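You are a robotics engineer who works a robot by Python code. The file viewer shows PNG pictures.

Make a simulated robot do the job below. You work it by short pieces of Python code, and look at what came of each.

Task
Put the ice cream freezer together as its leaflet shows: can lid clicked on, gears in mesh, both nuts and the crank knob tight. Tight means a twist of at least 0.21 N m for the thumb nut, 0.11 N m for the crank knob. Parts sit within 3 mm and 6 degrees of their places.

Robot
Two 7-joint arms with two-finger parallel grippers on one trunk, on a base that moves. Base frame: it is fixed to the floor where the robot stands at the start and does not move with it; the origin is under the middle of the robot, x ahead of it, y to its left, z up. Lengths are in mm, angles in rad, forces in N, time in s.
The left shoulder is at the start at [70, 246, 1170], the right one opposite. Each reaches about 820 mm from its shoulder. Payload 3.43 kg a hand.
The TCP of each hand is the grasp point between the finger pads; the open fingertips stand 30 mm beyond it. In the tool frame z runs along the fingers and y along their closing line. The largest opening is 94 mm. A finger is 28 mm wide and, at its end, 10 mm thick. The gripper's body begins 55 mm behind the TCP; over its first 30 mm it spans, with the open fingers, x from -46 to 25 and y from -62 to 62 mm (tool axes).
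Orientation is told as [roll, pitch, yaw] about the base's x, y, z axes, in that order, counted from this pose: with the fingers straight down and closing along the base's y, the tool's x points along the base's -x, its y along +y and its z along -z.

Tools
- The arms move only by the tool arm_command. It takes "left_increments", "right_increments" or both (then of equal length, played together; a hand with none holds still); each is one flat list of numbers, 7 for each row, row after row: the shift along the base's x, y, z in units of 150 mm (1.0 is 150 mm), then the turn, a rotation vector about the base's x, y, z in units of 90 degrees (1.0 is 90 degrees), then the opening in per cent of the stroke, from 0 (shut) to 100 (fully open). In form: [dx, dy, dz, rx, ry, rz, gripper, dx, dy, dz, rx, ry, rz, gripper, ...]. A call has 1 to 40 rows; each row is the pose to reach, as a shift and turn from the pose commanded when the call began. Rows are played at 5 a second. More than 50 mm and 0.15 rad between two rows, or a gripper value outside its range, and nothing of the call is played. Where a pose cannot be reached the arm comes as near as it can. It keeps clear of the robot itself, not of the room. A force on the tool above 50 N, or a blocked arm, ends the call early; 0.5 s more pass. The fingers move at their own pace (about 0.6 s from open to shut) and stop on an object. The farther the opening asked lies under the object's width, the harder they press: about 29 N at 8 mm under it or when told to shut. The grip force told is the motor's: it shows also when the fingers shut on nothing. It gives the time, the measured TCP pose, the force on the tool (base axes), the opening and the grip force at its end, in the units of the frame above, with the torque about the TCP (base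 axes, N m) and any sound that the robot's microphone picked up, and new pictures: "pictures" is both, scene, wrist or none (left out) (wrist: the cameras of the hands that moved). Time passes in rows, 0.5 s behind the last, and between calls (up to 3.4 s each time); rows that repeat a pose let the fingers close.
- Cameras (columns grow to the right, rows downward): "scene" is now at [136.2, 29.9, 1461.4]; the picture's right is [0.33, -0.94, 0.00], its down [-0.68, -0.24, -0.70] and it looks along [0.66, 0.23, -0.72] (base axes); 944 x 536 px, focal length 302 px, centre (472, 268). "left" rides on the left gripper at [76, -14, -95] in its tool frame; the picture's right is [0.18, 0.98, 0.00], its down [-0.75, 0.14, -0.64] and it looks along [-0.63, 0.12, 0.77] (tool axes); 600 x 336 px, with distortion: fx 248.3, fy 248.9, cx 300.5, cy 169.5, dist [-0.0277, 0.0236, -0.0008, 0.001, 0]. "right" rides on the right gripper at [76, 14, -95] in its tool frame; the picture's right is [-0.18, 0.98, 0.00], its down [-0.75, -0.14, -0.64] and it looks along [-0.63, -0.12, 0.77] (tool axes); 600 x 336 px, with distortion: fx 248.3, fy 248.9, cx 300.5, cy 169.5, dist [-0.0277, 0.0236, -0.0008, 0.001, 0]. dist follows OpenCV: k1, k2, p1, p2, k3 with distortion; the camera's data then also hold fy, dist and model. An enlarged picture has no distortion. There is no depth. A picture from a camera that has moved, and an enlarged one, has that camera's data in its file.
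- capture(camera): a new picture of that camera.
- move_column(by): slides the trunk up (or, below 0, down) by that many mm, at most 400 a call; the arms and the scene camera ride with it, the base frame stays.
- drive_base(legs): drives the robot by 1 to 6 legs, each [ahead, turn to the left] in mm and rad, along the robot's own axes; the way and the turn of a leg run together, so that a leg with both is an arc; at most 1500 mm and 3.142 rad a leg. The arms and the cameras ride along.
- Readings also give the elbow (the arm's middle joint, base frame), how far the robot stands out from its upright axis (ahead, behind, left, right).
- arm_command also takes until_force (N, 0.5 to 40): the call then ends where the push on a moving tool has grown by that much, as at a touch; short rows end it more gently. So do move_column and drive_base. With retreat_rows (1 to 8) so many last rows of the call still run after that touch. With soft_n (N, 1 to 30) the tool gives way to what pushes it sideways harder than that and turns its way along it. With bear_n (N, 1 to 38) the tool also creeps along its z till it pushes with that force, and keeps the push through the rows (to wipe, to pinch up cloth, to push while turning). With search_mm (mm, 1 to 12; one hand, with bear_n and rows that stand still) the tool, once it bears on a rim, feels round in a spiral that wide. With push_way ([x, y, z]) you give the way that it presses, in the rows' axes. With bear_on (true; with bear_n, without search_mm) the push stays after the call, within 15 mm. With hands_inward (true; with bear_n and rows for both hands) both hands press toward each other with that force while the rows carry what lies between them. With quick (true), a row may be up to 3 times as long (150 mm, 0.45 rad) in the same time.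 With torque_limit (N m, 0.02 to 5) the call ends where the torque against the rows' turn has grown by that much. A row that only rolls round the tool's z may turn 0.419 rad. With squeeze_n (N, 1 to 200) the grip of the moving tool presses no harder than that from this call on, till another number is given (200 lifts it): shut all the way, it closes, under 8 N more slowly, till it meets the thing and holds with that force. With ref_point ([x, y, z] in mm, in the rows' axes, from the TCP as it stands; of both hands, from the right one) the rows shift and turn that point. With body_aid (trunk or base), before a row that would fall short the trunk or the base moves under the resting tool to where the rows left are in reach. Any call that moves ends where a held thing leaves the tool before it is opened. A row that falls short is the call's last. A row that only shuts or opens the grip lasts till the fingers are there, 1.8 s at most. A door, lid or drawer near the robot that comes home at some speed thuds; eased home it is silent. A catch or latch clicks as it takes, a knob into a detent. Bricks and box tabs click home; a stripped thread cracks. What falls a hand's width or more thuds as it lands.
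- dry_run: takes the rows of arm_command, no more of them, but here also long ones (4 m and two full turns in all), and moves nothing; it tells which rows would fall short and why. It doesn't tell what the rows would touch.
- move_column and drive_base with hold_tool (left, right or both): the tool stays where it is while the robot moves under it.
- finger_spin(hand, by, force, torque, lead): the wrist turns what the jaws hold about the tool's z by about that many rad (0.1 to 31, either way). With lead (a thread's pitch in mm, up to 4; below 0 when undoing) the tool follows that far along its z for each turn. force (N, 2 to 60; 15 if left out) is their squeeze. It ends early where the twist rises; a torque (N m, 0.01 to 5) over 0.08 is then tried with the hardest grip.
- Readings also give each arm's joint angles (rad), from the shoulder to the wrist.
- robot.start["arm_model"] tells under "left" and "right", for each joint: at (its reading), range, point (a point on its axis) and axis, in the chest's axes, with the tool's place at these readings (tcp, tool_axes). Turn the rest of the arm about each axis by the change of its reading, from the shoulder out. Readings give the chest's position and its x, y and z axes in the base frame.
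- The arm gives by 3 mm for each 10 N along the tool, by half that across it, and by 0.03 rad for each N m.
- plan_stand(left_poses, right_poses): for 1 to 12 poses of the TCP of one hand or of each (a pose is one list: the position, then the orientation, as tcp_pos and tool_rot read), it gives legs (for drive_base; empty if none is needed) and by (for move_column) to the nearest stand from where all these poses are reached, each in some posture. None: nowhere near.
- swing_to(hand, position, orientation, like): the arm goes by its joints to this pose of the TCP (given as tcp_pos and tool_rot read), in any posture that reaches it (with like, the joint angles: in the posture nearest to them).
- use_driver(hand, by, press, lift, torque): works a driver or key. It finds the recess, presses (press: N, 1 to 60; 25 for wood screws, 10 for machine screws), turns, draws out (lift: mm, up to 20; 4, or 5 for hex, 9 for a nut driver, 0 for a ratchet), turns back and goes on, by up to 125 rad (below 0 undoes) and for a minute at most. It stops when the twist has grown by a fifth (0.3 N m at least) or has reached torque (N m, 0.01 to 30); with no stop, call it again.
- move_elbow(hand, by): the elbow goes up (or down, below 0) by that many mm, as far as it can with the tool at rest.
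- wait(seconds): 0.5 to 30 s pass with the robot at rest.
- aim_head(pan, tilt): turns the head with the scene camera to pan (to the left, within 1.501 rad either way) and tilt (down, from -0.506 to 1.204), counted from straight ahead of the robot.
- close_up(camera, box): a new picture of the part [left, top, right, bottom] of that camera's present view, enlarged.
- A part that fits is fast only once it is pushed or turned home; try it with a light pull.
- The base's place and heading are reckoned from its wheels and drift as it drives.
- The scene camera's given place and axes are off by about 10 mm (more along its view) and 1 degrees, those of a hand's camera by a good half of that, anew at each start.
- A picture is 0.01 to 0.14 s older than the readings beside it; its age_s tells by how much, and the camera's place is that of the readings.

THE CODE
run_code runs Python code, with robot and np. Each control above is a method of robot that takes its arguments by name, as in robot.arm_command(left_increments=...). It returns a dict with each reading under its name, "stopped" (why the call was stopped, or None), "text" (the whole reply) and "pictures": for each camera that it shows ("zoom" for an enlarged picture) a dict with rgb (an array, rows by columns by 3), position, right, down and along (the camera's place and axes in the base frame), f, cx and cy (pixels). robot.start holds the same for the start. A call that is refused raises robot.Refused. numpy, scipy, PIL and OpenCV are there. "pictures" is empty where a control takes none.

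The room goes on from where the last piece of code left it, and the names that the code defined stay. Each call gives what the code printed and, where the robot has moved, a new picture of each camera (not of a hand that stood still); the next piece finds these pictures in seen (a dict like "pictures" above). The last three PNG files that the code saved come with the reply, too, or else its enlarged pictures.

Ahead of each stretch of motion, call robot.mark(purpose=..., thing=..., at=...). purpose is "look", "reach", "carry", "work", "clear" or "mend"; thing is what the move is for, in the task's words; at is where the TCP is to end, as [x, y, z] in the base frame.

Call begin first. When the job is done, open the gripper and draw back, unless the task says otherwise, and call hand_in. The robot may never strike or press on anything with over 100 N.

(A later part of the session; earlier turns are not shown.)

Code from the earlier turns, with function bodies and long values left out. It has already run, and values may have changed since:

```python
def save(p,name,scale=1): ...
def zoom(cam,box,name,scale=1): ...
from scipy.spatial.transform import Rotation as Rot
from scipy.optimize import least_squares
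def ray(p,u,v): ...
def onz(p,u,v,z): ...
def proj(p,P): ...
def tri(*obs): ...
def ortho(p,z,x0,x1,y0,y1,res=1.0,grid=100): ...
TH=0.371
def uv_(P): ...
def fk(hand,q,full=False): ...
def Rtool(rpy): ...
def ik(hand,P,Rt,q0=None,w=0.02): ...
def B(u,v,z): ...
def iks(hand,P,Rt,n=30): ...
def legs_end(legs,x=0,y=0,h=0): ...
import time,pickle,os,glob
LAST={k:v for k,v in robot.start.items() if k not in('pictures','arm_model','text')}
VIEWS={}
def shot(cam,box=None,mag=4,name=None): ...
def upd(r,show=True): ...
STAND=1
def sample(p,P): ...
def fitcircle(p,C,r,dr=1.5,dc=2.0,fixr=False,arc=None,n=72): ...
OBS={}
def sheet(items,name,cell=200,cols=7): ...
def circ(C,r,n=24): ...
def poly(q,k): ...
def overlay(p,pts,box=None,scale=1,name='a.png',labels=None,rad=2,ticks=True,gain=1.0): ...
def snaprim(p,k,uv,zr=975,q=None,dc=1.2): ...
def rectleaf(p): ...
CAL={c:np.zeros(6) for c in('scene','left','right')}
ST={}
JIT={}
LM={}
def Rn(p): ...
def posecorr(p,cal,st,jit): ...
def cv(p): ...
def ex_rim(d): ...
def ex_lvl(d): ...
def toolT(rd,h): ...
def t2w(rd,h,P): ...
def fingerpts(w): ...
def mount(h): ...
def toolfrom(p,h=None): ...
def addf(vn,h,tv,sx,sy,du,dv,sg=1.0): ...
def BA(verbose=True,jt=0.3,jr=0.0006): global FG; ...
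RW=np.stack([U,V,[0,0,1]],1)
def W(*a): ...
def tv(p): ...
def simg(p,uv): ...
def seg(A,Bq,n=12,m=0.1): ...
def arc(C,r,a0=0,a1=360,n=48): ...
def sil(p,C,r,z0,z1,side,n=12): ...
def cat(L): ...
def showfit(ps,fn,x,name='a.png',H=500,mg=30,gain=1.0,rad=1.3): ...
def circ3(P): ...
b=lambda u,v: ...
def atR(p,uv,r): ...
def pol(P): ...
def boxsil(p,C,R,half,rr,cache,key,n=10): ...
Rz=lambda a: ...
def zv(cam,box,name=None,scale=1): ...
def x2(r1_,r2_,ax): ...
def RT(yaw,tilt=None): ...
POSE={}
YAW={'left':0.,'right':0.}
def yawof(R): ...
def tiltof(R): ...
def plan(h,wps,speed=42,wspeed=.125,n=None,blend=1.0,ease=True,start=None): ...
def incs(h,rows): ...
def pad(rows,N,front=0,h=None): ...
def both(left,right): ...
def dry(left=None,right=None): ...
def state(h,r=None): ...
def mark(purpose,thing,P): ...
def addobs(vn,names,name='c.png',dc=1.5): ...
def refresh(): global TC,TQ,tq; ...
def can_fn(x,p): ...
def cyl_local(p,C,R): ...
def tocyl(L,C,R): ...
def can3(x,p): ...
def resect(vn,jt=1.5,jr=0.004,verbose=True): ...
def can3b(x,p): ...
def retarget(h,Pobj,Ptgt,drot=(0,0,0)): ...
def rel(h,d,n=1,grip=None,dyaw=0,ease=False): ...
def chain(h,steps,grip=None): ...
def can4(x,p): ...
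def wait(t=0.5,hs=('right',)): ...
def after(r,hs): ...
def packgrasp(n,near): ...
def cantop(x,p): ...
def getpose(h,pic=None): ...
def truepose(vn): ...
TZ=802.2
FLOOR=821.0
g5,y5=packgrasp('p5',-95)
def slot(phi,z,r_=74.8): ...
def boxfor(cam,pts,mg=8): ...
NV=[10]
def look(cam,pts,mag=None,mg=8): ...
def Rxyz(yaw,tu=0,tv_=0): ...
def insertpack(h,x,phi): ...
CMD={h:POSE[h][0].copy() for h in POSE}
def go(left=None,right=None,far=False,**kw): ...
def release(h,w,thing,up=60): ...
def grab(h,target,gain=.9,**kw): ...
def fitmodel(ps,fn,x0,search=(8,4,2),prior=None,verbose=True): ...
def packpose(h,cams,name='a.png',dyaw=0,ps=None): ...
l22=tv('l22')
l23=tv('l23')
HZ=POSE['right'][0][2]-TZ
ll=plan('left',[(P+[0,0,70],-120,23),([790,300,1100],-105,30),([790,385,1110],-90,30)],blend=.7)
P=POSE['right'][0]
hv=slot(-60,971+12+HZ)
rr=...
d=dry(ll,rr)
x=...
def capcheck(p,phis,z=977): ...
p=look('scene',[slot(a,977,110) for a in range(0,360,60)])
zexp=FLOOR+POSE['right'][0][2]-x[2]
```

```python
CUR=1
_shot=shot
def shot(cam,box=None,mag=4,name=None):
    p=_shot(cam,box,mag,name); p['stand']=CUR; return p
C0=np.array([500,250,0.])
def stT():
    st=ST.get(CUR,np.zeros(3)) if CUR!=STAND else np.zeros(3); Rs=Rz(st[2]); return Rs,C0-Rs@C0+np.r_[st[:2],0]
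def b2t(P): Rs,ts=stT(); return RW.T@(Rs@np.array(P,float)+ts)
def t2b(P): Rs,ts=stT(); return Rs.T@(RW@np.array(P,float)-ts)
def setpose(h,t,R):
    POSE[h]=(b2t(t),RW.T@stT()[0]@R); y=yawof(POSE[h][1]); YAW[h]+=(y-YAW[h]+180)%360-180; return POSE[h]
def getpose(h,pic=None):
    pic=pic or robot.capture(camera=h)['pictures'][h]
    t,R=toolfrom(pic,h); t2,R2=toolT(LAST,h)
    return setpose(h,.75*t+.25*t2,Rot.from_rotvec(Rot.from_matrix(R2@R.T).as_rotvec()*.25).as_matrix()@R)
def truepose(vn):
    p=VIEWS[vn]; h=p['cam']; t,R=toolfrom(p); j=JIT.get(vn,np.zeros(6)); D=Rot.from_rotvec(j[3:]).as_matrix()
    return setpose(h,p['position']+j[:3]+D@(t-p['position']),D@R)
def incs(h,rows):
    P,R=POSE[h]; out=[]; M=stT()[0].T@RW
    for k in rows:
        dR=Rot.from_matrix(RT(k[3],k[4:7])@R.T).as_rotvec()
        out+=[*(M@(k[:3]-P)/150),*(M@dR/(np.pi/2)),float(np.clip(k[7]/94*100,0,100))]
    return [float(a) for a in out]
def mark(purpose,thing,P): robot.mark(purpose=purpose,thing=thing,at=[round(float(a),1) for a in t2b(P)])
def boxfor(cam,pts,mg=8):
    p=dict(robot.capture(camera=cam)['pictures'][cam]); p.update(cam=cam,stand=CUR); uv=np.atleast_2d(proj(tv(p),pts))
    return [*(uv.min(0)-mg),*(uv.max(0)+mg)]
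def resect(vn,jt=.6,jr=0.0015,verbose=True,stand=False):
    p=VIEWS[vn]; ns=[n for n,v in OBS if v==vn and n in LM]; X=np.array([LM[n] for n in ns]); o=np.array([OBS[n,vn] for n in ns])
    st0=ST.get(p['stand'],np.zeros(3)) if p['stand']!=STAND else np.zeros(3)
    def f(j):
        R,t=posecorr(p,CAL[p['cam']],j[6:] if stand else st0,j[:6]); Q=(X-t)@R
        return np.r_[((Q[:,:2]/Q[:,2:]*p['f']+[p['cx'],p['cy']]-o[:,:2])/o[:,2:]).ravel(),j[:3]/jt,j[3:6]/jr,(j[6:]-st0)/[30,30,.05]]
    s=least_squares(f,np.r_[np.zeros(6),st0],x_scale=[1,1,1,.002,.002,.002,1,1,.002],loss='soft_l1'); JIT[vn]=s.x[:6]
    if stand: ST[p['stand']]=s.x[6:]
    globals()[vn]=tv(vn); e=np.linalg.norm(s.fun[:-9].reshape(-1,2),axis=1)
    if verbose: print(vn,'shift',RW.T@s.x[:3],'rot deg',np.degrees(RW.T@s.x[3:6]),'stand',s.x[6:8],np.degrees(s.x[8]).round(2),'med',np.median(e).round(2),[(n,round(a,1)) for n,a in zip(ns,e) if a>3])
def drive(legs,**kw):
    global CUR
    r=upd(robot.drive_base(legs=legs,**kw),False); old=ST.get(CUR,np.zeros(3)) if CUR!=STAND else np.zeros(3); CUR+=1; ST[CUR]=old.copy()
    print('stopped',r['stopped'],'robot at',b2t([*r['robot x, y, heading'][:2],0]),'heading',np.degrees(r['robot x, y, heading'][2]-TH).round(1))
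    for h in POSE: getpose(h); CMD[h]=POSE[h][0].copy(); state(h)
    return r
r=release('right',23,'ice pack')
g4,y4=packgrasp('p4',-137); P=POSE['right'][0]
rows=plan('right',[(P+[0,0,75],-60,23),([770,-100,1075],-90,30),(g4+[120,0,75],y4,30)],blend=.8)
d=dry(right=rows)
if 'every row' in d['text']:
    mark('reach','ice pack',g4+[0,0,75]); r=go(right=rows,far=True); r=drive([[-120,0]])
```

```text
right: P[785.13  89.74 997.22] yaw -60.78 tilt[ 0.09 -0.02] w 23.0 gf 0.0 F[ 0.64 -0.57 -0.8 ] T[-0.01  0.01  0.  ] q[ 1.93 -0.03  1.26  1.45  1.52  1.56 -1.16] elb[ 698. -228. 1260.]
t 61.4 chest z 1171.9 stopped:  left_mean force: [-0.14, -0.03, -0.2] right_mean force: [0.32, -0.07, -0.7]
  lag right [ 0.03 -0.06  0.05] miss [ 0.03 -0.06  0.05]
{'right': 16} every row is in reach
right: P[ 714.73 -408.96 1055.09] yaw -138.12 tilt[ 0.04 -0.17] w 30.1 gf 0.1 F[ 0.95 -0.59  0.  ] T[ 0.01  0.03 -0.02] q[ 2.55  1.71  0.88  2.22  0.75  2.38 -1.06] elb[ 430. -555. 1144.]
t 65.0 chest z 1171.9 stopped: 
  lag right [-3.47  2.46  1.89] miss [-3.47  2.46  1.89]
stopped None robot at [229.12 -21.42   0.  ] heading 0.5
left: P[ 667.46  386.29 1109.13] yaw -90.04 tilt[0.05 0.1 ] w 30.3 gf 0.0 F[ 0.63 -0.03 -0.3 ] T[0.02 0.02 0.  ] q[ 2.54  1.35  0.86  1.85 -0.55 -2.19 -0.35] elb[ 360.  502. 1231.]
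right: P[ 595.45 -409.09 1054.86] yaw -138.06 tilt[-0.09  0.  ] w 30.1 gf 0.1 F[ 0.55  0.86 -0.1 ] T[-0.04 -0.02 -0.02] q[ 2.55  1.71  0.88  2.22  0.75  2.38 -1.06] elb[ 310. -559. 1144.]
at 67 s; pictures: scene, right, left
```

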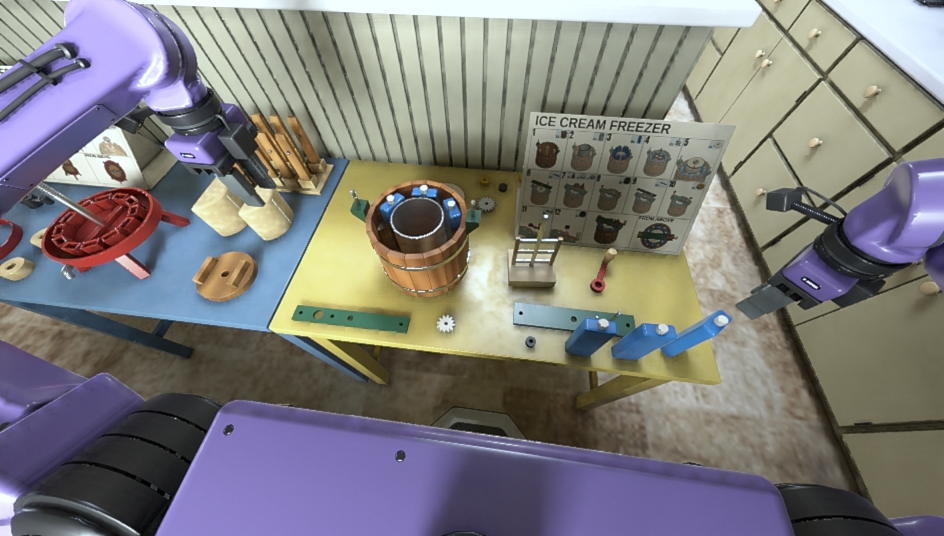

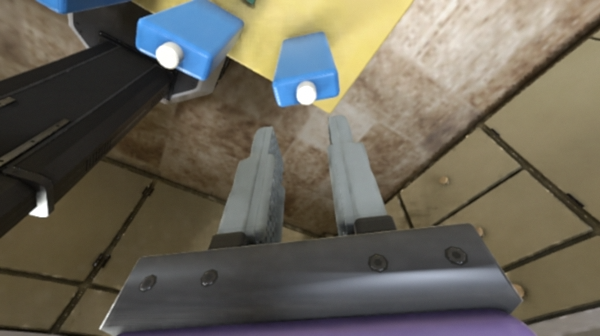

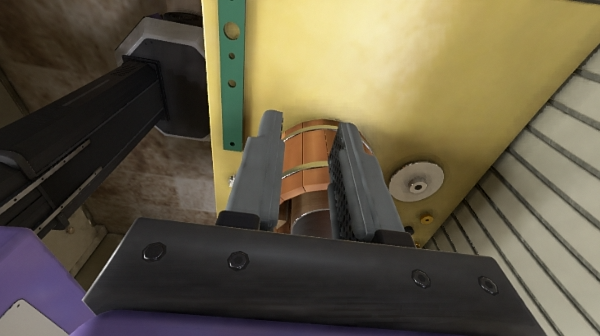

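```python
def register(vn,names,dc=6):
    addobs(vn,names,dc=dc); resect(vn,.25,.0006,stand=True)
    it=addobs(vn,names,dc=1.5); resect(vn,.25,.0006,stand=True); return it
shot('scene',[285,165,740,375],6,'s30')
it=register('s30',['tpA','tpC','tpP','tpB','wg','sp1','lpA','crank','nut1','gg','p2','p3','p4']+['rim%d'%k for k in(2,4,6,7,10,11,12,13,14,15,16)])
shot('right',[130,0,360,130],4,'r30'); it+=addobs('r30',['p3','p4'],dc=3); resect('r30')
shot('left',[190,0,450,240],4,'l30'); it+=addobs('l30',['tpA','tpC','tpI','tpP','nut1'],dc=3); resect('l30')
sheet(it,'a.png',cell=110,cols=14); sheet(capcheck(s30,[0,60,-60]),'b.png',cols=6)
for h in POSE: getpose(h); CMD[h]=POSE[h][0].copy(); state(h)
```

```text
s30 shift [ 0.   -0.   -0.05] rot deg [ 0.01  0.04 -0.  ] stand [3.2  0.12] -0.07 med 0.36 [('rim11', np.float64(5.3))]
s30 shift [-0.    0.   -0.18] rot deg [ 0.01  0.03 -0.  ] stand [3.01 0.15] -0.09 med 0.32 [('rim11', np.float64(4.9))]
r30 shift [-0.58  0.65  0.17] rot deg [ 0.04  0.03 -0.01] stand [3.01 0.15] -0.09 med 0.38 []
l30 shift [0.03 0.69 0.4 ] rot deg [ 0.01 -0.06  0.  ] stand [3.01 0.15] -0.09 med 0.31 []
0 radial, tangential [1.8 0.7] score 2.04
60 radial, tangential [ 0.5 -0.1] score 2.18
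-60 radial, tangential [2.4 0.2] score 1.81
left: P[ 670.87  385.15 1109.13] yaw -90.14 tilt[0.05 0.1 ] w 30.3 gf 0.0 F[ 0.63 -0.03 -0.3 ] T[0.02 0.02 0.  ] q[ 2.54  1.35  0.86  1.85 -0.55 -2.19 -0.35] elb[ 360.  502. 1231.]
right: P[ 597.55 -410.11 1054.86] yaw -138.16 tilt[-0.09  0.  ] w 30.1 gf 0.1 F[ 0.55  0.86 -0.1 ] T[-0.04 -0.02 -0.02] q[ 2.55  1.71  0.88  2.22  0.75  2.38 -1.06] elb[ 310. -559. 1144.]
at 67 s; pictures: a.png, b.png
```

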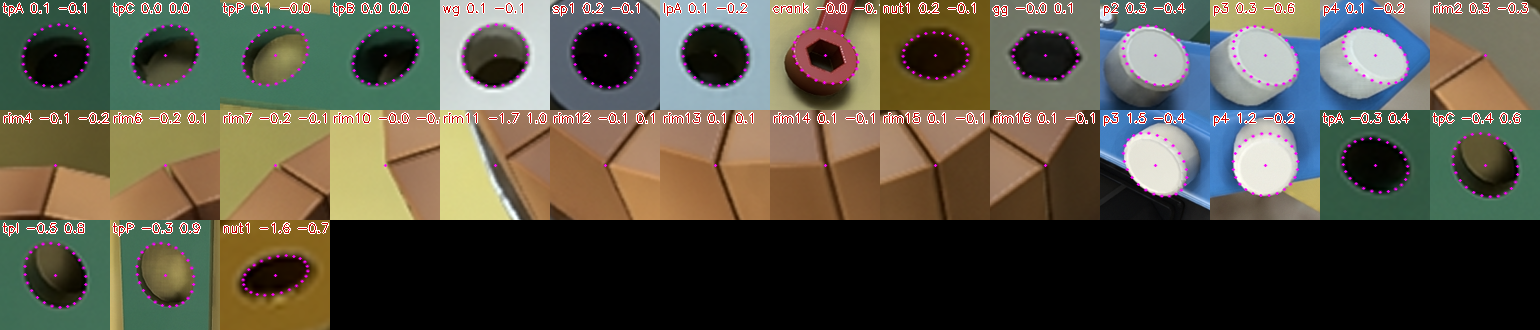

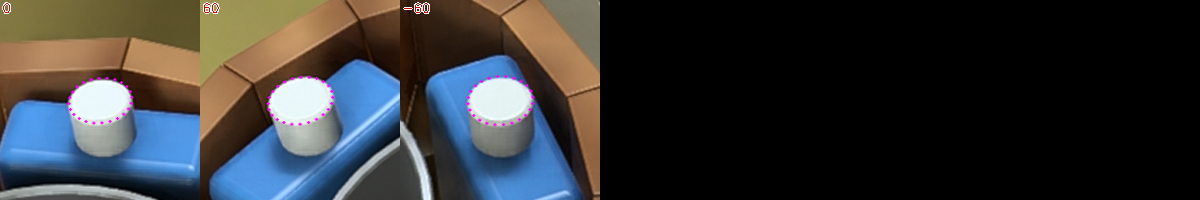

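```python
OBS.pop(('rim11','s30'))
truepose('r30'); truepose('l30')
for h in POSE: CMD[h]=POSE[h][0].copy()
g2,y2=packgrasp('p2',-1); g4,y4=packgrasp('p4',-137)
ll=plan('left',[([600,100,1090],-50,30),(g2+[0,10,80],y2,30),(g2+[0,0,22],y2),(g2+[0,0,1],y2)],blend=.8)
rr=pad(plan('right',[(g4+[0,0,25],y4,30),(g4+[0,0,1],y4)],speed=20),0,front=len(ll)-7,h='right')
d=dry(ll,rr)
if 'every row' in d['text']:
    mark('reach','ice pack',g2); r=go(ll,rr)
```

```text
{'left': 18, 'right': 18} every row is in reach
left: P[ 564.68 -208.86  979.61] yaw -1.19 tilt[ 0.13 -0.06] w 30.3 gf 0.0 F[0.31 0.52 0.  ] T[ 0.04 -0.01 -0.02] q[ 2.08 -0.35  1.2   1.44 -0.59 -1.36  1.93] elb[ 534.  105. 1291.]
right: P[ 598.84 -411.52  978.36] yaw -138.13 tilt[-0.07 -0.06] w 30.1 gf 0.0 F[ 0.51  0.77 -0.7 ] T[-0.01  0.01  0.01] q[ 2.5   1.79  0.71  2.24  0.73  2.13 -0.93] elb[ 296. -556. 1122.]
t 71.8 chest z 1173.1 stopped: 
  lag left [-1.44  1.48  0.41] miss [-1.44  1.48  0.41]
  lag right [ 0.64 -0.11 -0.84] miss [ 0.64 -0.11 -0.84]
at 72 s; pictures: scene, right, left
```

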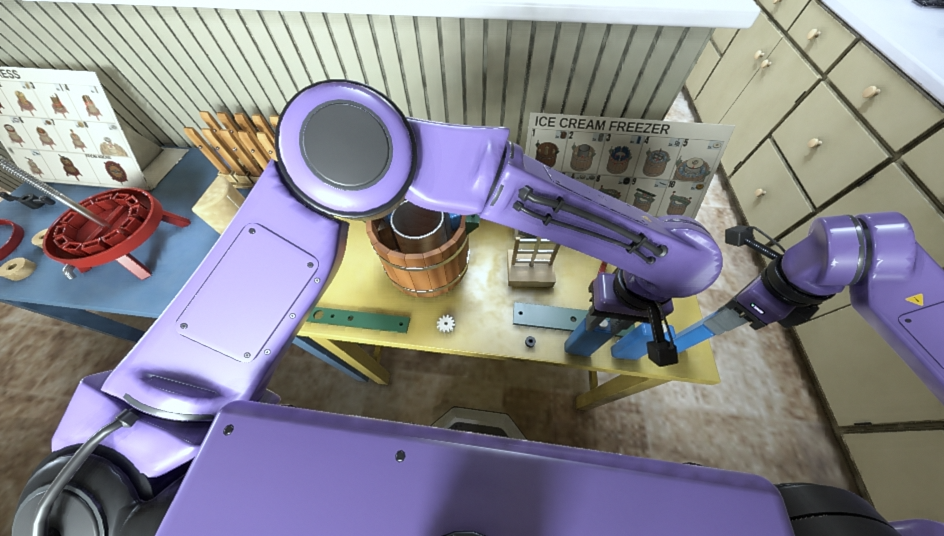

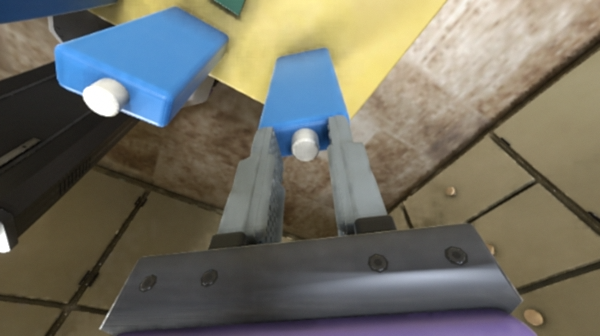

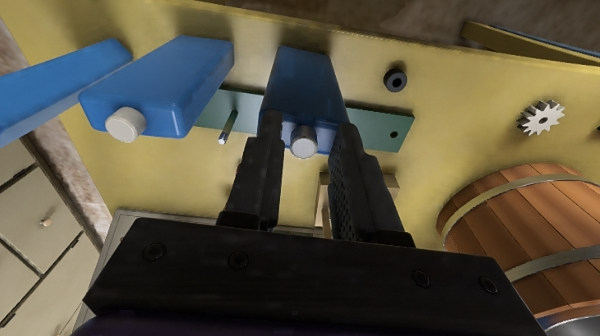

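```python
shot('left',[170,40,580,170],4,'l31')
e=(g2-POSE['left'][0])*.7
r=go(chain('left',[(e,1),([0,0,0],1),([0,0,0],1,0,0)]),chain('right',[([0,0,0],2),([0,0,0],1,0,0)]))
HZ=POSE['left'][0][2]-TZ
P=POSE['left'][0]; hv=slot(120,971+12+HZ)
rows=plan('left',[(P+[0,4,70],y2),([590,-100,hv[2]+18],-20),([670,150,hv[2]+22],-55),(hv+[0,0,20],-60),(hv,-60)],speed=38,blend=.7)
d=dry(left=rows)
if 'every row' in d['text'] and 12<r['left_gripper_width']<17:
    mark('carry','ice pack',hv); r=go(left=rows,far=True); x=packpose('left',['scene','left']); print(slot(120,0))
```

```text
left: P[ 567.16 -211.14  978.24] yaw -1.22 tilt[ 0.2  -0.12] w 15.3 gf 28.4 F[ 0.52 -0.31  1.  ] T[0.04 0.   0.  ] q[ 2.07 -0.35  1.2   1.43 -0.59 -1.37  1.92] elb[ 532.  100. 1290.]
right: P[ 599.88 -411.91  978.79] yaw -138.14 tilt[-0.06 -0.01] w 15.1 gf 29.3 F[0.38 0.71 0.4 ] T[ 0.04  0.05 -0.01] q[ 2.5   1.78  0.7   2.24  0.73  2.13 -0.93] elb[ 299. -555. 1122.]
t 72.9 chest z 1173.1 stopped:  left_mean force: [-0.18, -0.27, 0.25] right_mean force: [-0.19, 0.11, 0.35]
  lag left [0.03 0.24 0.03] miss [ 1.47 -1.24 -0.38]
  lag right [ 1.69 -0.49 -0.41] miss [ 1.05 -0.38  0.42]
{'left': 18} every row is in reach
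left: P[ 710.38  221.75 1158.28] yaw -60.01 tilt[-0.03  0.37] w 15.3 gf 29.2 F[ 0.35  0.08 -2.7 ] T[-0.    0.02  0.01] q[ 2.    0.93  1.55  1.75 -0.39 -2.33  0.66] elb[ 473.  442. 1251.]
t 77.1 chest z 1170.4 stopped: 
  lag left [ 0.46  1.27 -0.76] miss [ 0.46  1.27 -0.76]
nominal [ 710.21  221.73 1132.64   29.99   -0.03    0.37]
[ 710.6   221.14 1132.14   28.17   -0.31    0.63] med res 0.52 n 115
foot [708.93 220.33 981.15  28.17  -0.31   0.63]
[709.92 220.47   0.  ]
at 77 s; pictures: scene, right, left, a.png
```

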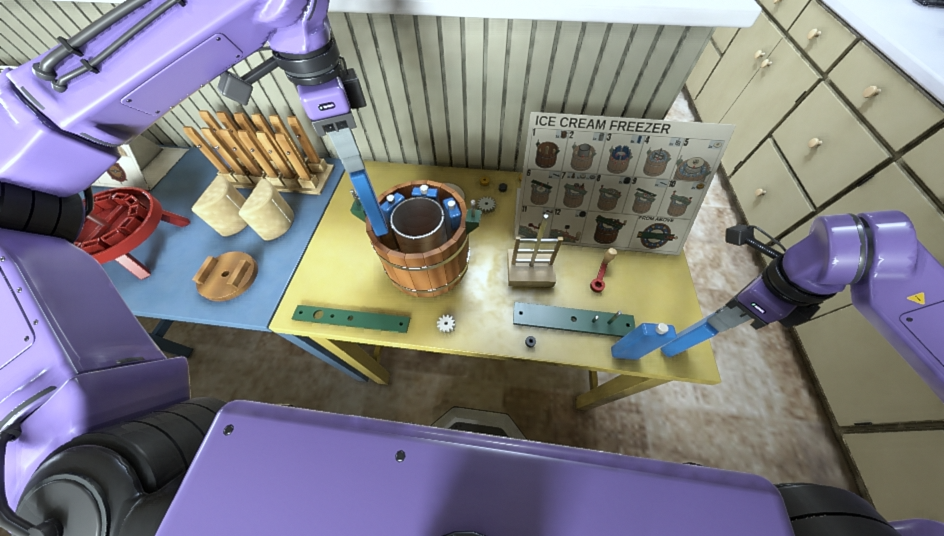

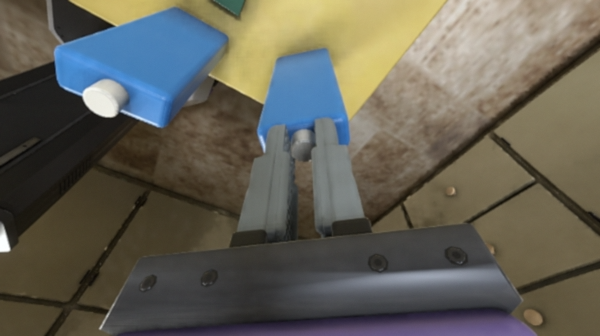

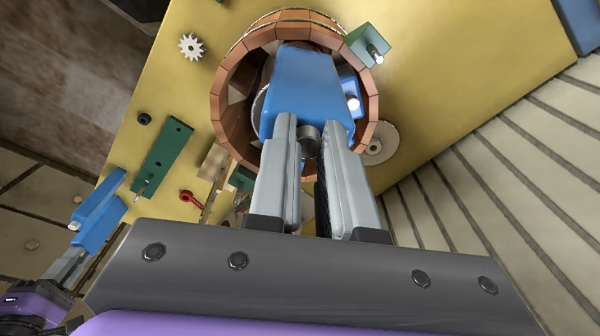

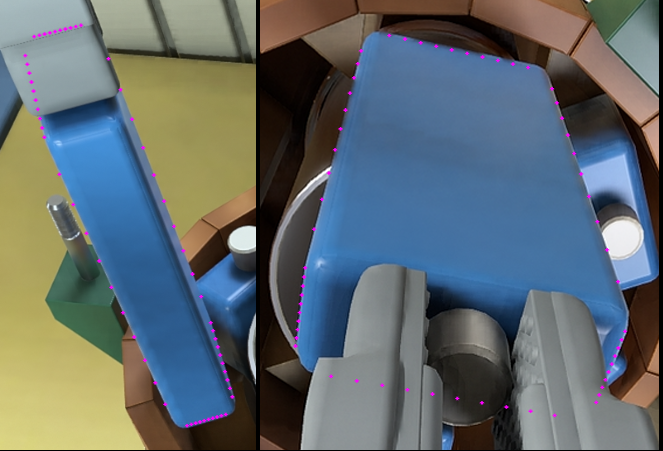

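```python
x[3]=29.0
zexp=FLOOR+POSE['left'][0][2]-x[2]
r=insertpack('left',x,120); print('expect',zexp)
assert abs(POSE['left'][0][2]-zexp)<2.5
r=release('left',23,'ice pack')
getpose('right'); HZ=POSE['right'][0][2]-TZ
P=POSE['left'][0]
ll=plan('left',[(P+[0,0,75],-60,23),([700,300,1100],-75,30),([700,385,1110],-90,30)],blend=.7)
P=POSE['right'][0]; hv=slot(-120,971+12+HZ)
rr=plan('right',[(P+[3,0,110],y4),(P+[25,20,200],-135),([635,-100,hv[2]+22],-125),([675,60,hv[2]+22],-120),(hv+[0,0,18],-120),(hv,-120)],speed=38,blend=.7)
d=dry(ll,rr)
if 'every row' in d['text']:
    mark('carry','ice pack',hv); r=go(ll,rr,far=True); x=packpose('right',['scene','right']); print(slot(-120,0))
```

```text
left: P[ 708.87  220.49 1016.07] yaw -58.88 tilt[ 0.08 -0.48] w 15.3 gf 29.1 F[ 0.45 -0.5  -2.4 ] T[ 0.06 -0.03  0.01] q[ 1.66  1.03  1.57  1.92 -0.86 -1.98  0.51] elb[ 468.  461. 1185.]
t 79.2 chest z 1170.8 stopped: 
  lag left [-0.06  0.81  0.16] miss [-0.53 -0.46  0.92]
err [ 0.53  0.46 -0.92]
left: P[710.96 218.63 999.55] yaw -58.80 tilt[ 0.02 -0.49] w 15.3 gf 29.1 F[ 0.31  0.52 -1.8 ] T[-0.01 -0.01 -0.02] q[ 1.63  1.03  1.56  1.92 -0.91 -1.94  0.48] elb[ 469.  463. 1183.]
t 81.0 chest z 1170.7 stopped: stopped in row 5 (left hand): the force on the tool changed by as much as was asked; the commanded pose now li
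expect 998.1325616683855
left: P[710.83 218.4  999.67] yaw -58.81 tilt[-0.   -0.53] w 23.1 gf 0.0 F[-0.07  1.21  0.7 ] T[ 0.02 -0.01  0.  ] q[ 1.63  1.03  1.56  1.92 -0.91 -1.94  0.48] elb[ 469.  463. 1183.]
t 81.5 chest z 1170.8 stopped:  left_mean force: [-0.17, 0.18, -0.85] right_mean force: [0.51, -0.35, 0.39]
  lag left [-0.13 -0.24  0.12] miss [-0.13 -0.24  0.12]
{'left': 21, 'right': 21} every row is in reach
left: P[ 696.73  386.09 1110.18] yaw -90.08 tilt[0.39 0.07] w 30.0 gf 0.0 F[-0.14 -0.91  0.1 ] T[-0.   -0.01 -0.01] q[ 1.79  1.31  1.68  1.75 -0.55 -2.4  -0.21] elb[ 396.  503. 1196.]
right: P[ 710.06   90.68 1159.78] yaw -120.20 tilt[-0.15 -0.06] w 15.1 gf 28.9 F[ 0.46  0.36 -2.7 ] T[ 0.02  0.02 -0.02] q[ 2.11 -0.12  1.39  1.06  1.48  2.01 -0.56] elb[ 548. -201. 1312.]
t 86.3 chest z 1170.4 stopped: 
  lag left [-3.27  1.09  0.18] miss [-3.27  1.09  0.18]
  lag right [ 0.14 -0.23  0.16] miss [ 0.14 -0.23  0.16]
nominal [ 710.08   90.62 1133.56  -30.2    -0.15   -0.06]
[ 709.94   89.59 1133.54  -28.28   -1.34    1.09] med res 0.52 n 103
foot [707.06  86.06 982.6  -28.28  -1.34   1.09]
[709.92  90.92   0.  ]
at 86 s; pictures: scene, right, left, a.png
```

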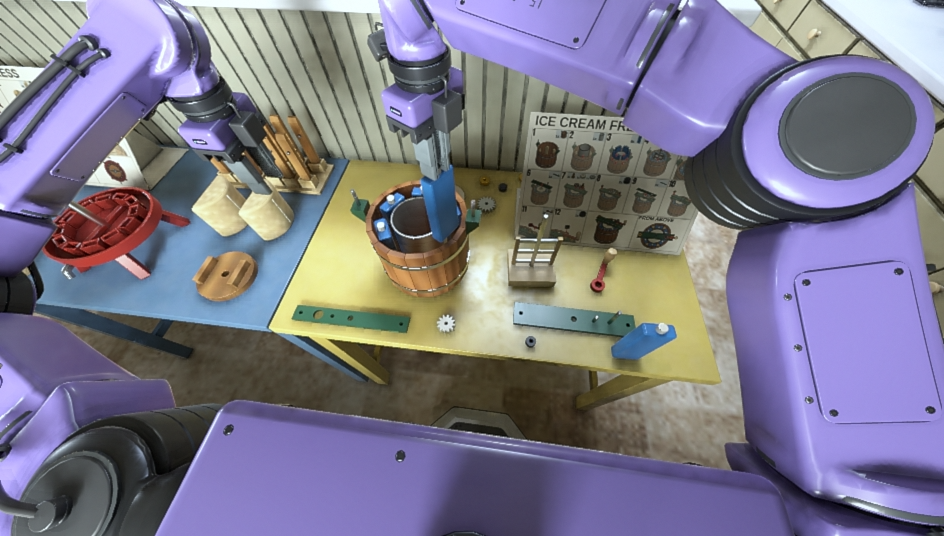

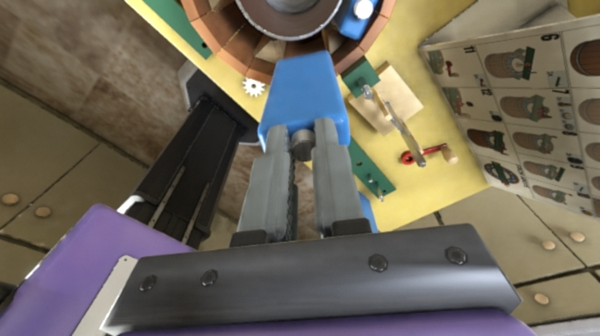

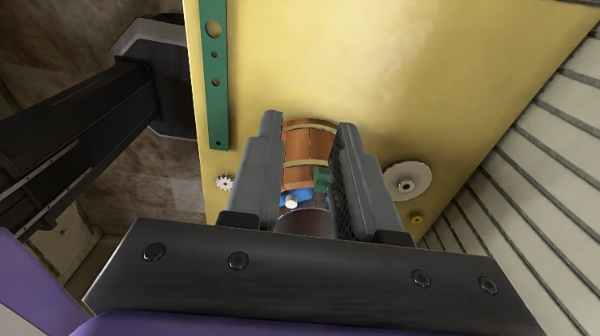

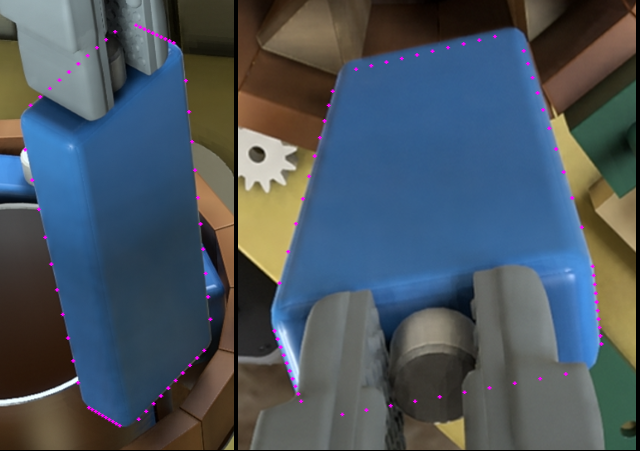

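```python
def bluefit(p):
    """view whose picture is a blueness map, so that only the pack's outline gives edges"""
    f=p['_f']; m=np.clip((f[...,2]-f[...,0])/(f[...,2]+f[...,0]+20)*4,0,1); q=dict(p); q['_f']=np.repeat((m*255)[...,None],3,2).astype(np.float32); return q
def packpose(h,cams,name='a.png',dyaw=0,ps=None):
    P,R=POSE[h]; foot=P+R[:,2]*HZ
    pts=np.array([foot+[a,b,c] for a in(-30,30) for b in(-30,30) for c in(-5,150)])
    ps=ps or [look(c,pts,mag=6 if c=='scene' else 3) for c in cams]; cache={}
    def fn(x,p):
        Rr=Rxyz(x[3],x[4],x[5]); return boxsil(p,x[:3]-Rr[:,2]*79,Rr,[27.6,12.1,72],3,cache,p['name'])
    t=tiltof(R); x0=np.r_[P+R[:,2]*(HZ-151+.6),YAW[h]+90+dyaw,t[:2]]; print('nominal',x0)
    x=fitmodel([bluefit(p) for p in ps],fn,x0,search=(24,16,10,6,4),prior=[2,2,1.5,3,2,2]); showfit(ps,fn,x,name,450)
    x[:3]-=Rxyz(*x[3:])[:,2]*151; print('foot',x); return x
x=packpose('right',None,ps=[globals()['s%d'%(NV[0]-1)],globals()['r%d'%NV[0]]])
```

```text
nominal [ 710.08   90.62 1133.56  -30.2    -0.15   -0.06]
[ 710.05   89.83 1131.77  -28.22   -1.13    0.48] med res 0.51 n 103
foot [708.78  86.86 980.81 -28.22  -1.13   0.48]
at 86 s; pictures: a.png
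```

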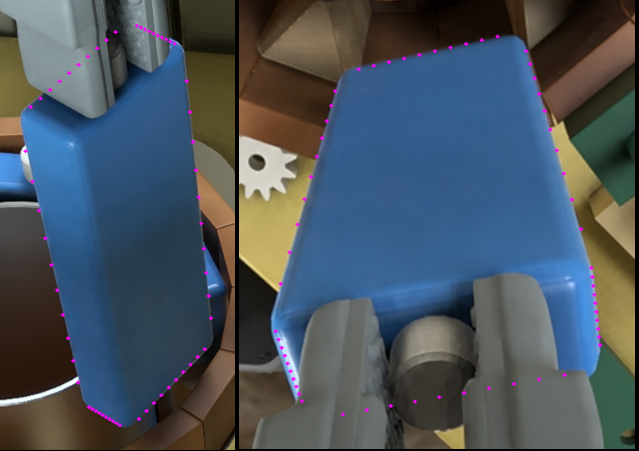

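```python
zexp=FLOOR+POSE['right'][0][2]-x[2]
r=insertpack('right',x,-120); print('expect',zexp, slot(-120,0))
p=look('right',[slot(a,977,85) for a in (-60,0,180,-120)],mag=3); save(p,'a.png')
```

```text
right: P[ 710.81   92.49 1017.37] yaw -121.78 tilt[ 1.19 -0.3 ] w 15.1 gf 28.8 F[-0.7  -0.16 -1.4 ] T[ 0.02 -0.02  0.02] q[ 1.85 -0.05  1.34  1.26  1.4   1.7  -0.27] elb[ 579. -221. 1244.]
t 88.4 chest z 1170.4 stopped: 
  lag right [1.2  1.06 0.52] miss [1.06 1.29 0.36]
err [-1.06 -1.29 -0.36]
right: P[710.08  90.94 999.52] yaw -121.68 tilt[ 1.1  -0.34] w 15.1 gf 28.9 F[-0.53 -0.54 -2.  ] T[-0.04  0.01  0.  ] q[ 1.82 -0.05  1.33  1.27  1.38  1.67 -0.25] elb[ 583. -222. 1233.]
t 90.3 chest z 1170.8 stopped: stopped in row 5 (right hand): the force on the tool changed by as much as was asked; the commanded pose now l
expect 999.9669088598685 [709.92  90.92   0.  ]
at 90 s; pictures: scene, right, a.png
```

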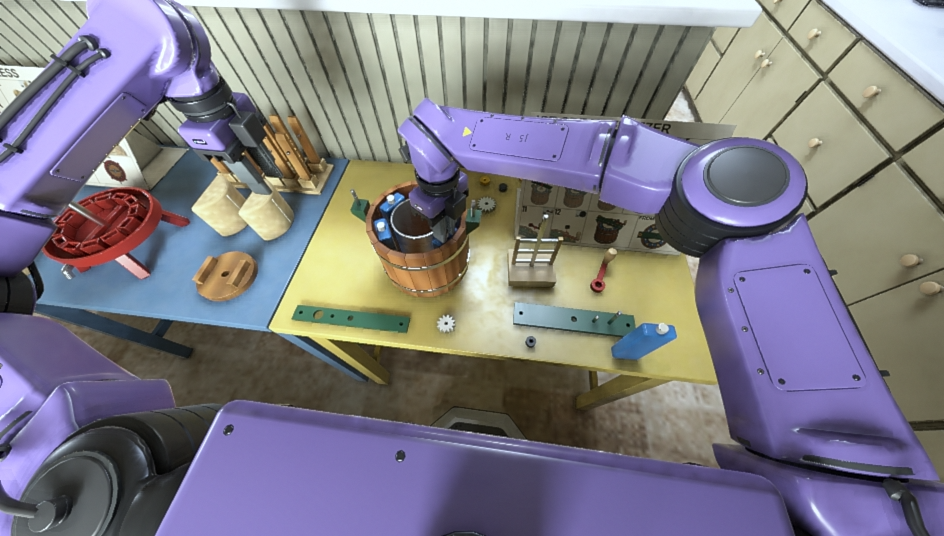

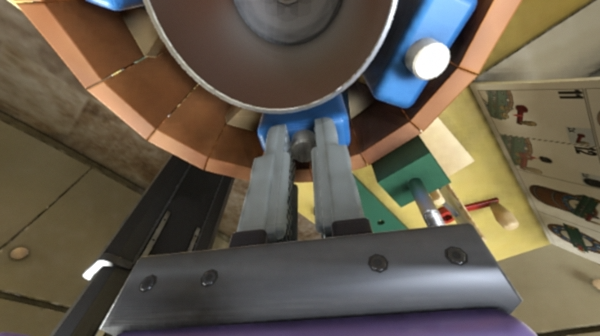

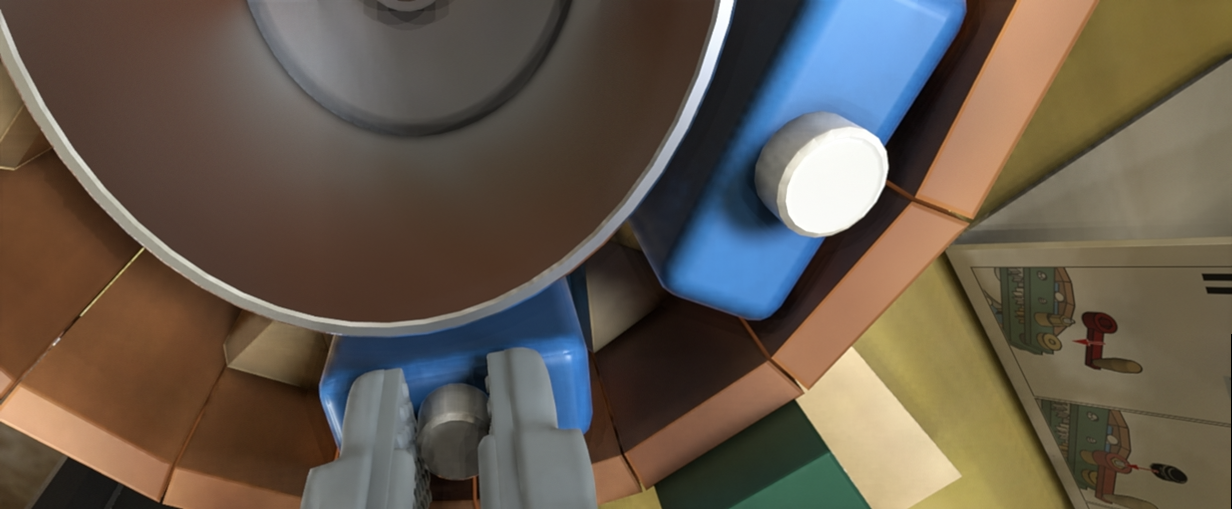

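```python
rv=p; capcheck(rv,[-60],977.7)
r=release('right',23,'ice pack')
g3,y3=packgrasp('p3',-177); P=POSE['right'][0]
rows=plan('right',[(P+[0,0,70],-121.7,23),([640,-100,1070],-150,30),(g3+[5,5,75],y3,30),(g3+[0,0,22],y3),(g3+[0,0,.5],y3)],blend=.8)
d=dry(right=rows)
if 'every row' in d['text']:
    mark('reach','ice pack',g3); r=go(right=rows,far=True)
    p=look('scene',[slot(a,977,110) for a in range(0,360,60)]); sheet(capcheck(p,[0,60,120,-60,-120],977.7),'b.png',cols=6)
```

```text
-60 radial, tangential [ 2.4 -0.6] score 1.95
right: P[710.42  89.87 999.47] yaw -121.77 tilt[ 1.14 -0.38] w 23.1 gf 0.0 F[0.17 0.15 0.5 ] T[-0.01  0.   -0.01] q[ 1.82 -0.05  1.33  1.28  1.38  1.66 -0.24] elb[ 583. -222. 1233.]
t 91.1 chest z 1171.0 stopped:  left_mean force: [0.1, -0.33, -0.15] right_mean force: [0.08, -0.07, -0.18]
  lag right [ 0.34 -1.07 -0.05] miss [ 0.34 -1.07 -0.05]
{'right': 15} every row is in reach
right: P[ 570.28 -310.48  978.32] yaw -176.53 tilt[-0.02  0.19] w 29.2 gf 0.1 F[0.67 0.06 0.  ] T[0.01 0.02 0.02] q[2.13 1.54 1.   2.45 0.97 1.89 0.24] elb[ 339. -555. 1175.]
t 94.6 chest z 1171.1 stopped: 
  lag right [ 0.12 -1.86 -0.38] miss [ 0.12 -1.86 -0.38]
0 radial, tangential [1.3 0.5] score 2.27
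60 radial, tangential [ 0.2 -0.3] score 2.18
120 radial, tangential [-0.5 -0.6] score 1.83
-60 radial, tangential [2.8 0.5] score 1.64
-120 radial, tangential [-0.9  0.4] score 1.99
at 95 s; pictures: scene, right, b.png
```

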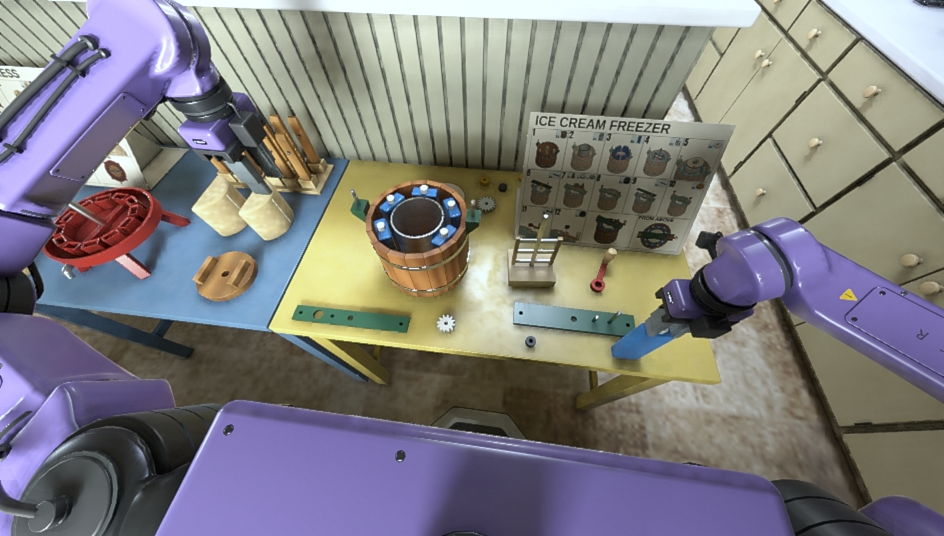

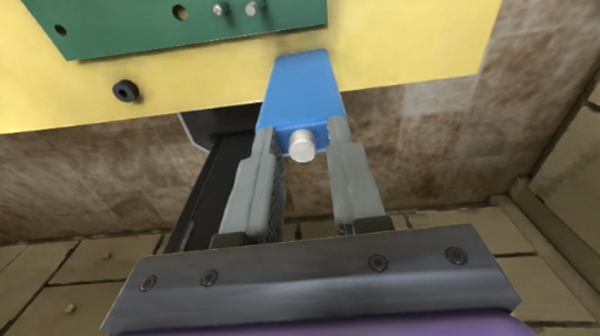

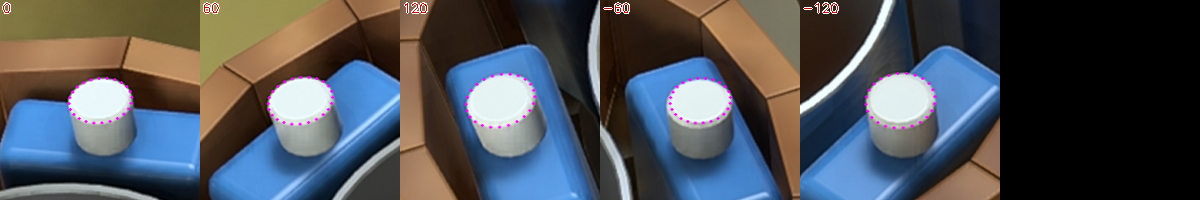

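```python
shot('right',[30,0,340,110],4,'r32')
r=grab('right',g3,.7)
HZ=POSE['right'][0][2]-TZ
P=POSE['right'][0]; hv=slot(180,971+12+HZ)
rr=plan('right',[(P+[4,0,90],y3),(P+[35,40,195],-178),([630,40,hv[2]+20],-180),(hv+[0,0,18],-180),(hv,-180)],speed=38,blend=.7)
d=dry(right=rr)
if 'every row' in d['text'] and 12<r['right_gripper_width']<17:
    mark('carry','ice pack',hv); r=go(right=rr,far=True); x=packpose('right',['scene','right']); print(slot(180,0))
```

```text
right: P[ 569.61 -307.17  977.07] yaw -176.50 tilt[0.03 0.13] w 15.2 gf 29.2 F[-0.51  0.63  0.4 ] T[0.07 0.02 0.01] q[2.13 1.54 1.   2.45 0.97 1.89 0.25] elb[ 342. -553. 1173.]
t 95.6 chest z 1171.1 stopped:  left_mean force: [-0.15, -0.2, 0.09] right_mean force: [-0.07, 0.04, 0.2]
  lag right [-0.46  0.15 -1.55] miss [-0.59  2.01 -1.17]
{'right': 19} every row is in reach
right: P[ 671.65  153.03 1156.53] yaw -179.83 tilt[ 0.14 -0.09] w 15.2 gf 29.2 F[-0.3  -0.21 -1.3 ] T[-0.    0.02 -0.02] q[ 2.09 -0.3   1.47  0.93  1.44  2.05  0.55] elb[ 534. -149. 1301.]
t 100.0 chest z 1170.8 stopped: 
  lag right [-0.87 -2.67 -1.33] miss [-0.87 -2.67 -1.33]
nominal [ 671.68  153.08 1132.07  -89.83    0.14   -0.09]
[ 674.24  153.91 1129.7   -90.22   -0.42    0.28] med res 0.61 n 97
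foot [673.52 152.8  978.71 -90.22  -0.42   0.28]
[672.52 155.7    0.  ]
at 100 s; pictures: scene, right, a.png
```

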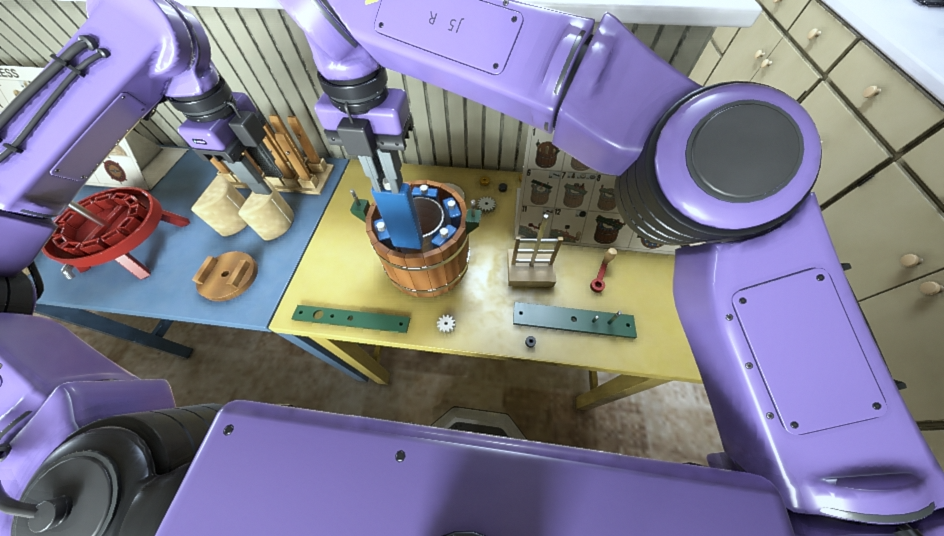

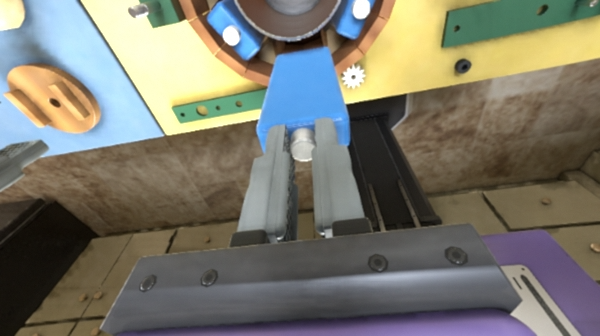

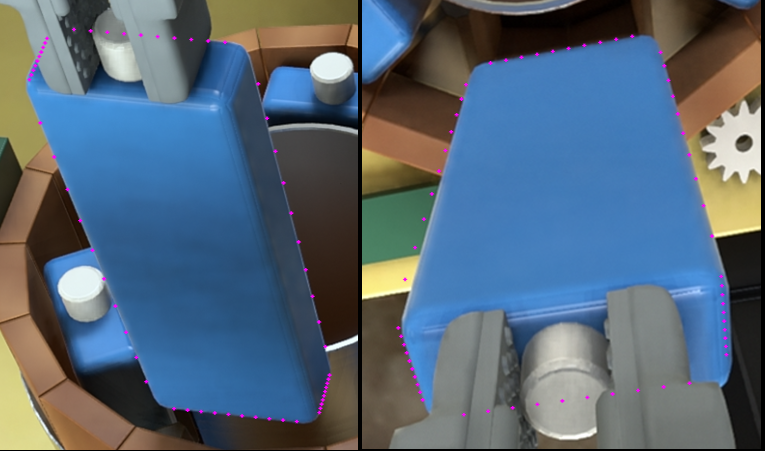

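```python
sv=globals()['s%d'%(NV[0]-1)]
shot('right',[160,0,600,175],4,'r33')
it=addobs('r33',['tpC','tpI','tpP','tpB','wg','sp1','lpA','lpC','rim10','rim11','rim12','rim15','rim16'],dc=3.5)+addobs('r32',['lpA','lpC','sp1','p3'],dc=3)+addobs('l31',['lpA','sp1','wg','p2','p3'],dc=3)
sheet(it,'a.png',cell=120,cols=13)
```

```text
at 100 s; pictures: a.png
```

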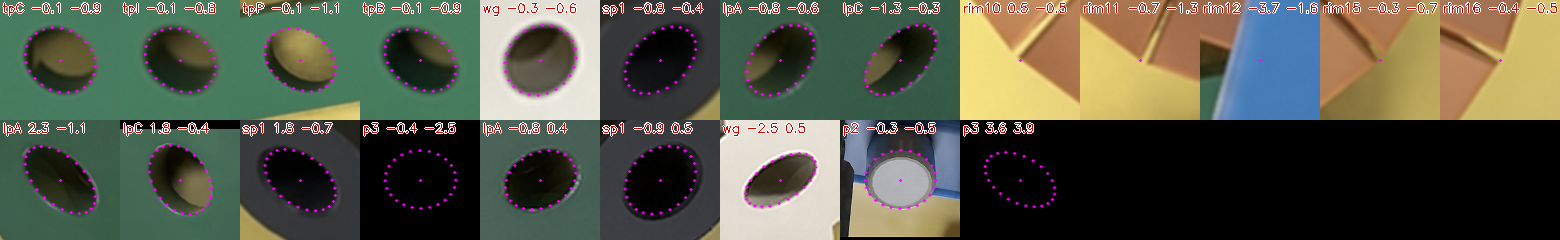

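```python
for k in[('rim12','r33'),('p3','r32'),('p3','l31')]: OBS.pop(k)
t0=time.time(); BA(jt=.7,jr=.0015); refresh(); print(time.time()-t0)
truepose('r33'); print(POSE['right'][0])
x=packpose('right',None,ps=[tv(sv['name']),r33])
```

```text
scene [ 5.51  1.03 -8.11] [-0.01 -0.68  0.01] sd [0.63 0.62 0.44] [0.07 0.06 0.03]
left [-2.69 -1.9   2.4 ] [ 0.49 -0.41  0.09] sd [0.18 0.29 0.43] [0.07 0.06 0.05]
right [-1.76 -4.86 -2.74] [-0.03 -0.16 -0.16] sd [0.18 0.27 0.44] [0.06 0.06 0.05]
FG [13.68  0.63 29.99] stands {0: (array([2.65, 6.38]), 0.44), 2: (array([2.55, 0.37]), -0.09)}
finger res [ 0.7  0.3  0.1 -0.5 -0.5 -0.7 -0.5  1.2 -1.   0.7  0.8 -2.3  0.7  0.6  0.  -0.4 -0.8  0.1  0.5 -0.8 -0.1  0.7 -0.2  0.6  0.2  0.1  0.1 -1.1]
l0 18 rms 0.83 jit [-0.22 -0.04 -0.3 ] [-0.04 -0.01 -0.04] [('rim6', 3.1)]
l1 9 rms 0.59 jit [ 0.47 -0.   -0.11] [-0.02  0.01  0.01] []
l2 10 rms 0.27 jit [-0.16  0.4  -0.12] [0.04 0.04 0.03] []
l30 5 rms 0.28 jit [0.05 0.37 0.25] [ 0.02 -0.05 -0.  ] []
l31 4 rms 0.57 jit [-0.   -0.27  0.37] [-0.02  0.03  0.02] []
l6 6 rms 0.49 jit [-0.7   0.46  0.86] [-0.03 -0.04 -0.02] []
r0 9 rms 0.21 jit [ 0.34  0.25 -0.08] [ 0.03 -0.03 -0.01] []
r1 13 rms 0.24 jit [ 0.3 -0.2 -0.3] [-0.04  0.   -0.01] []
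r2 1 rms 0.25 jit [-0.05 -0.25  0.24] [-0.02  0.01  0.  ] []
r3 5 rms 0.38 jit [-0.3  -0.68  0.32] [-0.03  0.01  0.  ] []
r30 2 rms 0.21 jit [-0.36  0.01  0.03] [ 0.    0.02 -0.  ] []
r32 3 rms 0.20 jit [-0.02  0.37  0.29] [0.04 0.01 0.  ] []
r33 12 rms 0.42 jit [ 0.09 -0.35  0.6 ] [-0.01  0.01  0.02] []
r4 5 rms 0.44 jit [-0.03  0.42 -0.51] [0.01 0.01 0.  ] []
r6 5 rms 0.45 jit [-0.11  0.16 -0.79] [ 0.01 -0.02 -0.  ] []
s0 36 rms 0.47 jit [-0.12 -0.2   0.02] [-0.04  0.02  0.  ] []
s1 44 rms 0.47 jit [ 0.13 -0.06 -0.27] [-0.01 -0.01 -0.02] []
s3 9 rms 0.32 jit [ 0.11 -0.14 -0.06] [-0.02 -0.01 -0.03] []
s30 23 rms 0.32 jit [ 0.25 -0.14 -0.32] [-0.01  0.02 -0.02] []
s4 6 rms 0.21 jit [ 0.17 -0.08 -0.  ] [-0.01 -0.02 -0.02] []
s6 9 rms 0.34 jit [ 0.15 -0.05 -0.12] [-0.03 -0.01 -0.02] []
tub [747.3 155.7] 970.74 ang -0.01 tp z 806.88
3.689709424972534
[ 671.34  153.13 1156.9 ]
nominal [ 671.38  153.18 1132.43  -89.78    0.12   -0.1 ]
[ 671.01  153.04 1132.57  -90.81   -0.12   -1.14] med res 0.75 n 102
foot [674.02 152.71 981.6  -90.81  -0.12  -1.14]
at 100 s; pictures: a.png
```

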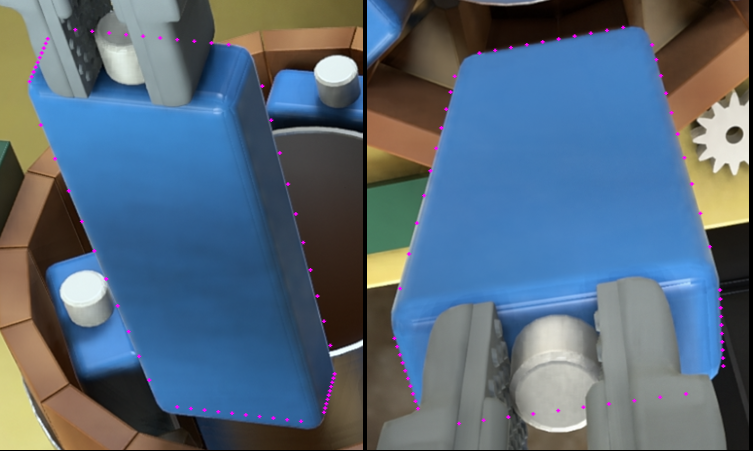

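```python
x[:]=[673.9,152.75,981.0,-90.5,-.15,-.9]
zexp=FLOOR+POSE['right'][0][2]-x[2]
r=insertpack('right',x,180); print('expect',zexp, slot(180,0))
```

```text
right: P[ 673.19  158.19 1013.73] yaw -179.34 tilt[-0.2  0.8] w 15.2 gf 28.5 F[-0.16 -0.69 -2.5 ] T[-0.02 -0.    0.  ] q[ 1.81 -0.27  1.39  1.08  1.36  1.77  0.76] elb[ 565. -156. 1229.]
t 102.0 chest z 1170.8 stopped: 
  lag right [-0.69  0.02 -1.15] miss [ 0.49  2.59 -0.19]
err [-0.49 -2.59  0.19]
right: P[673.44 157.47 998.58] yaw -179.33 tilt[-0.09  0.81] w 15.2 gf 29.3 F[ 0.52 -0.31 -2.8 ] T[ 0.02 -0.02 -0.04] q[ 1.78 -0.27  1.38  1.1   1.35  1.75  0.78] elb[ 567. -160. 1221.]
t 103.7 chest z 1170.5 stopped: stopped in row 5 (right hand): the force on the tool changed by as much as was asked; the commanded pose now l
expect 996.8984657225653 [672.5 155.7   0. ]
at 104 s; pictures: scene, right
```

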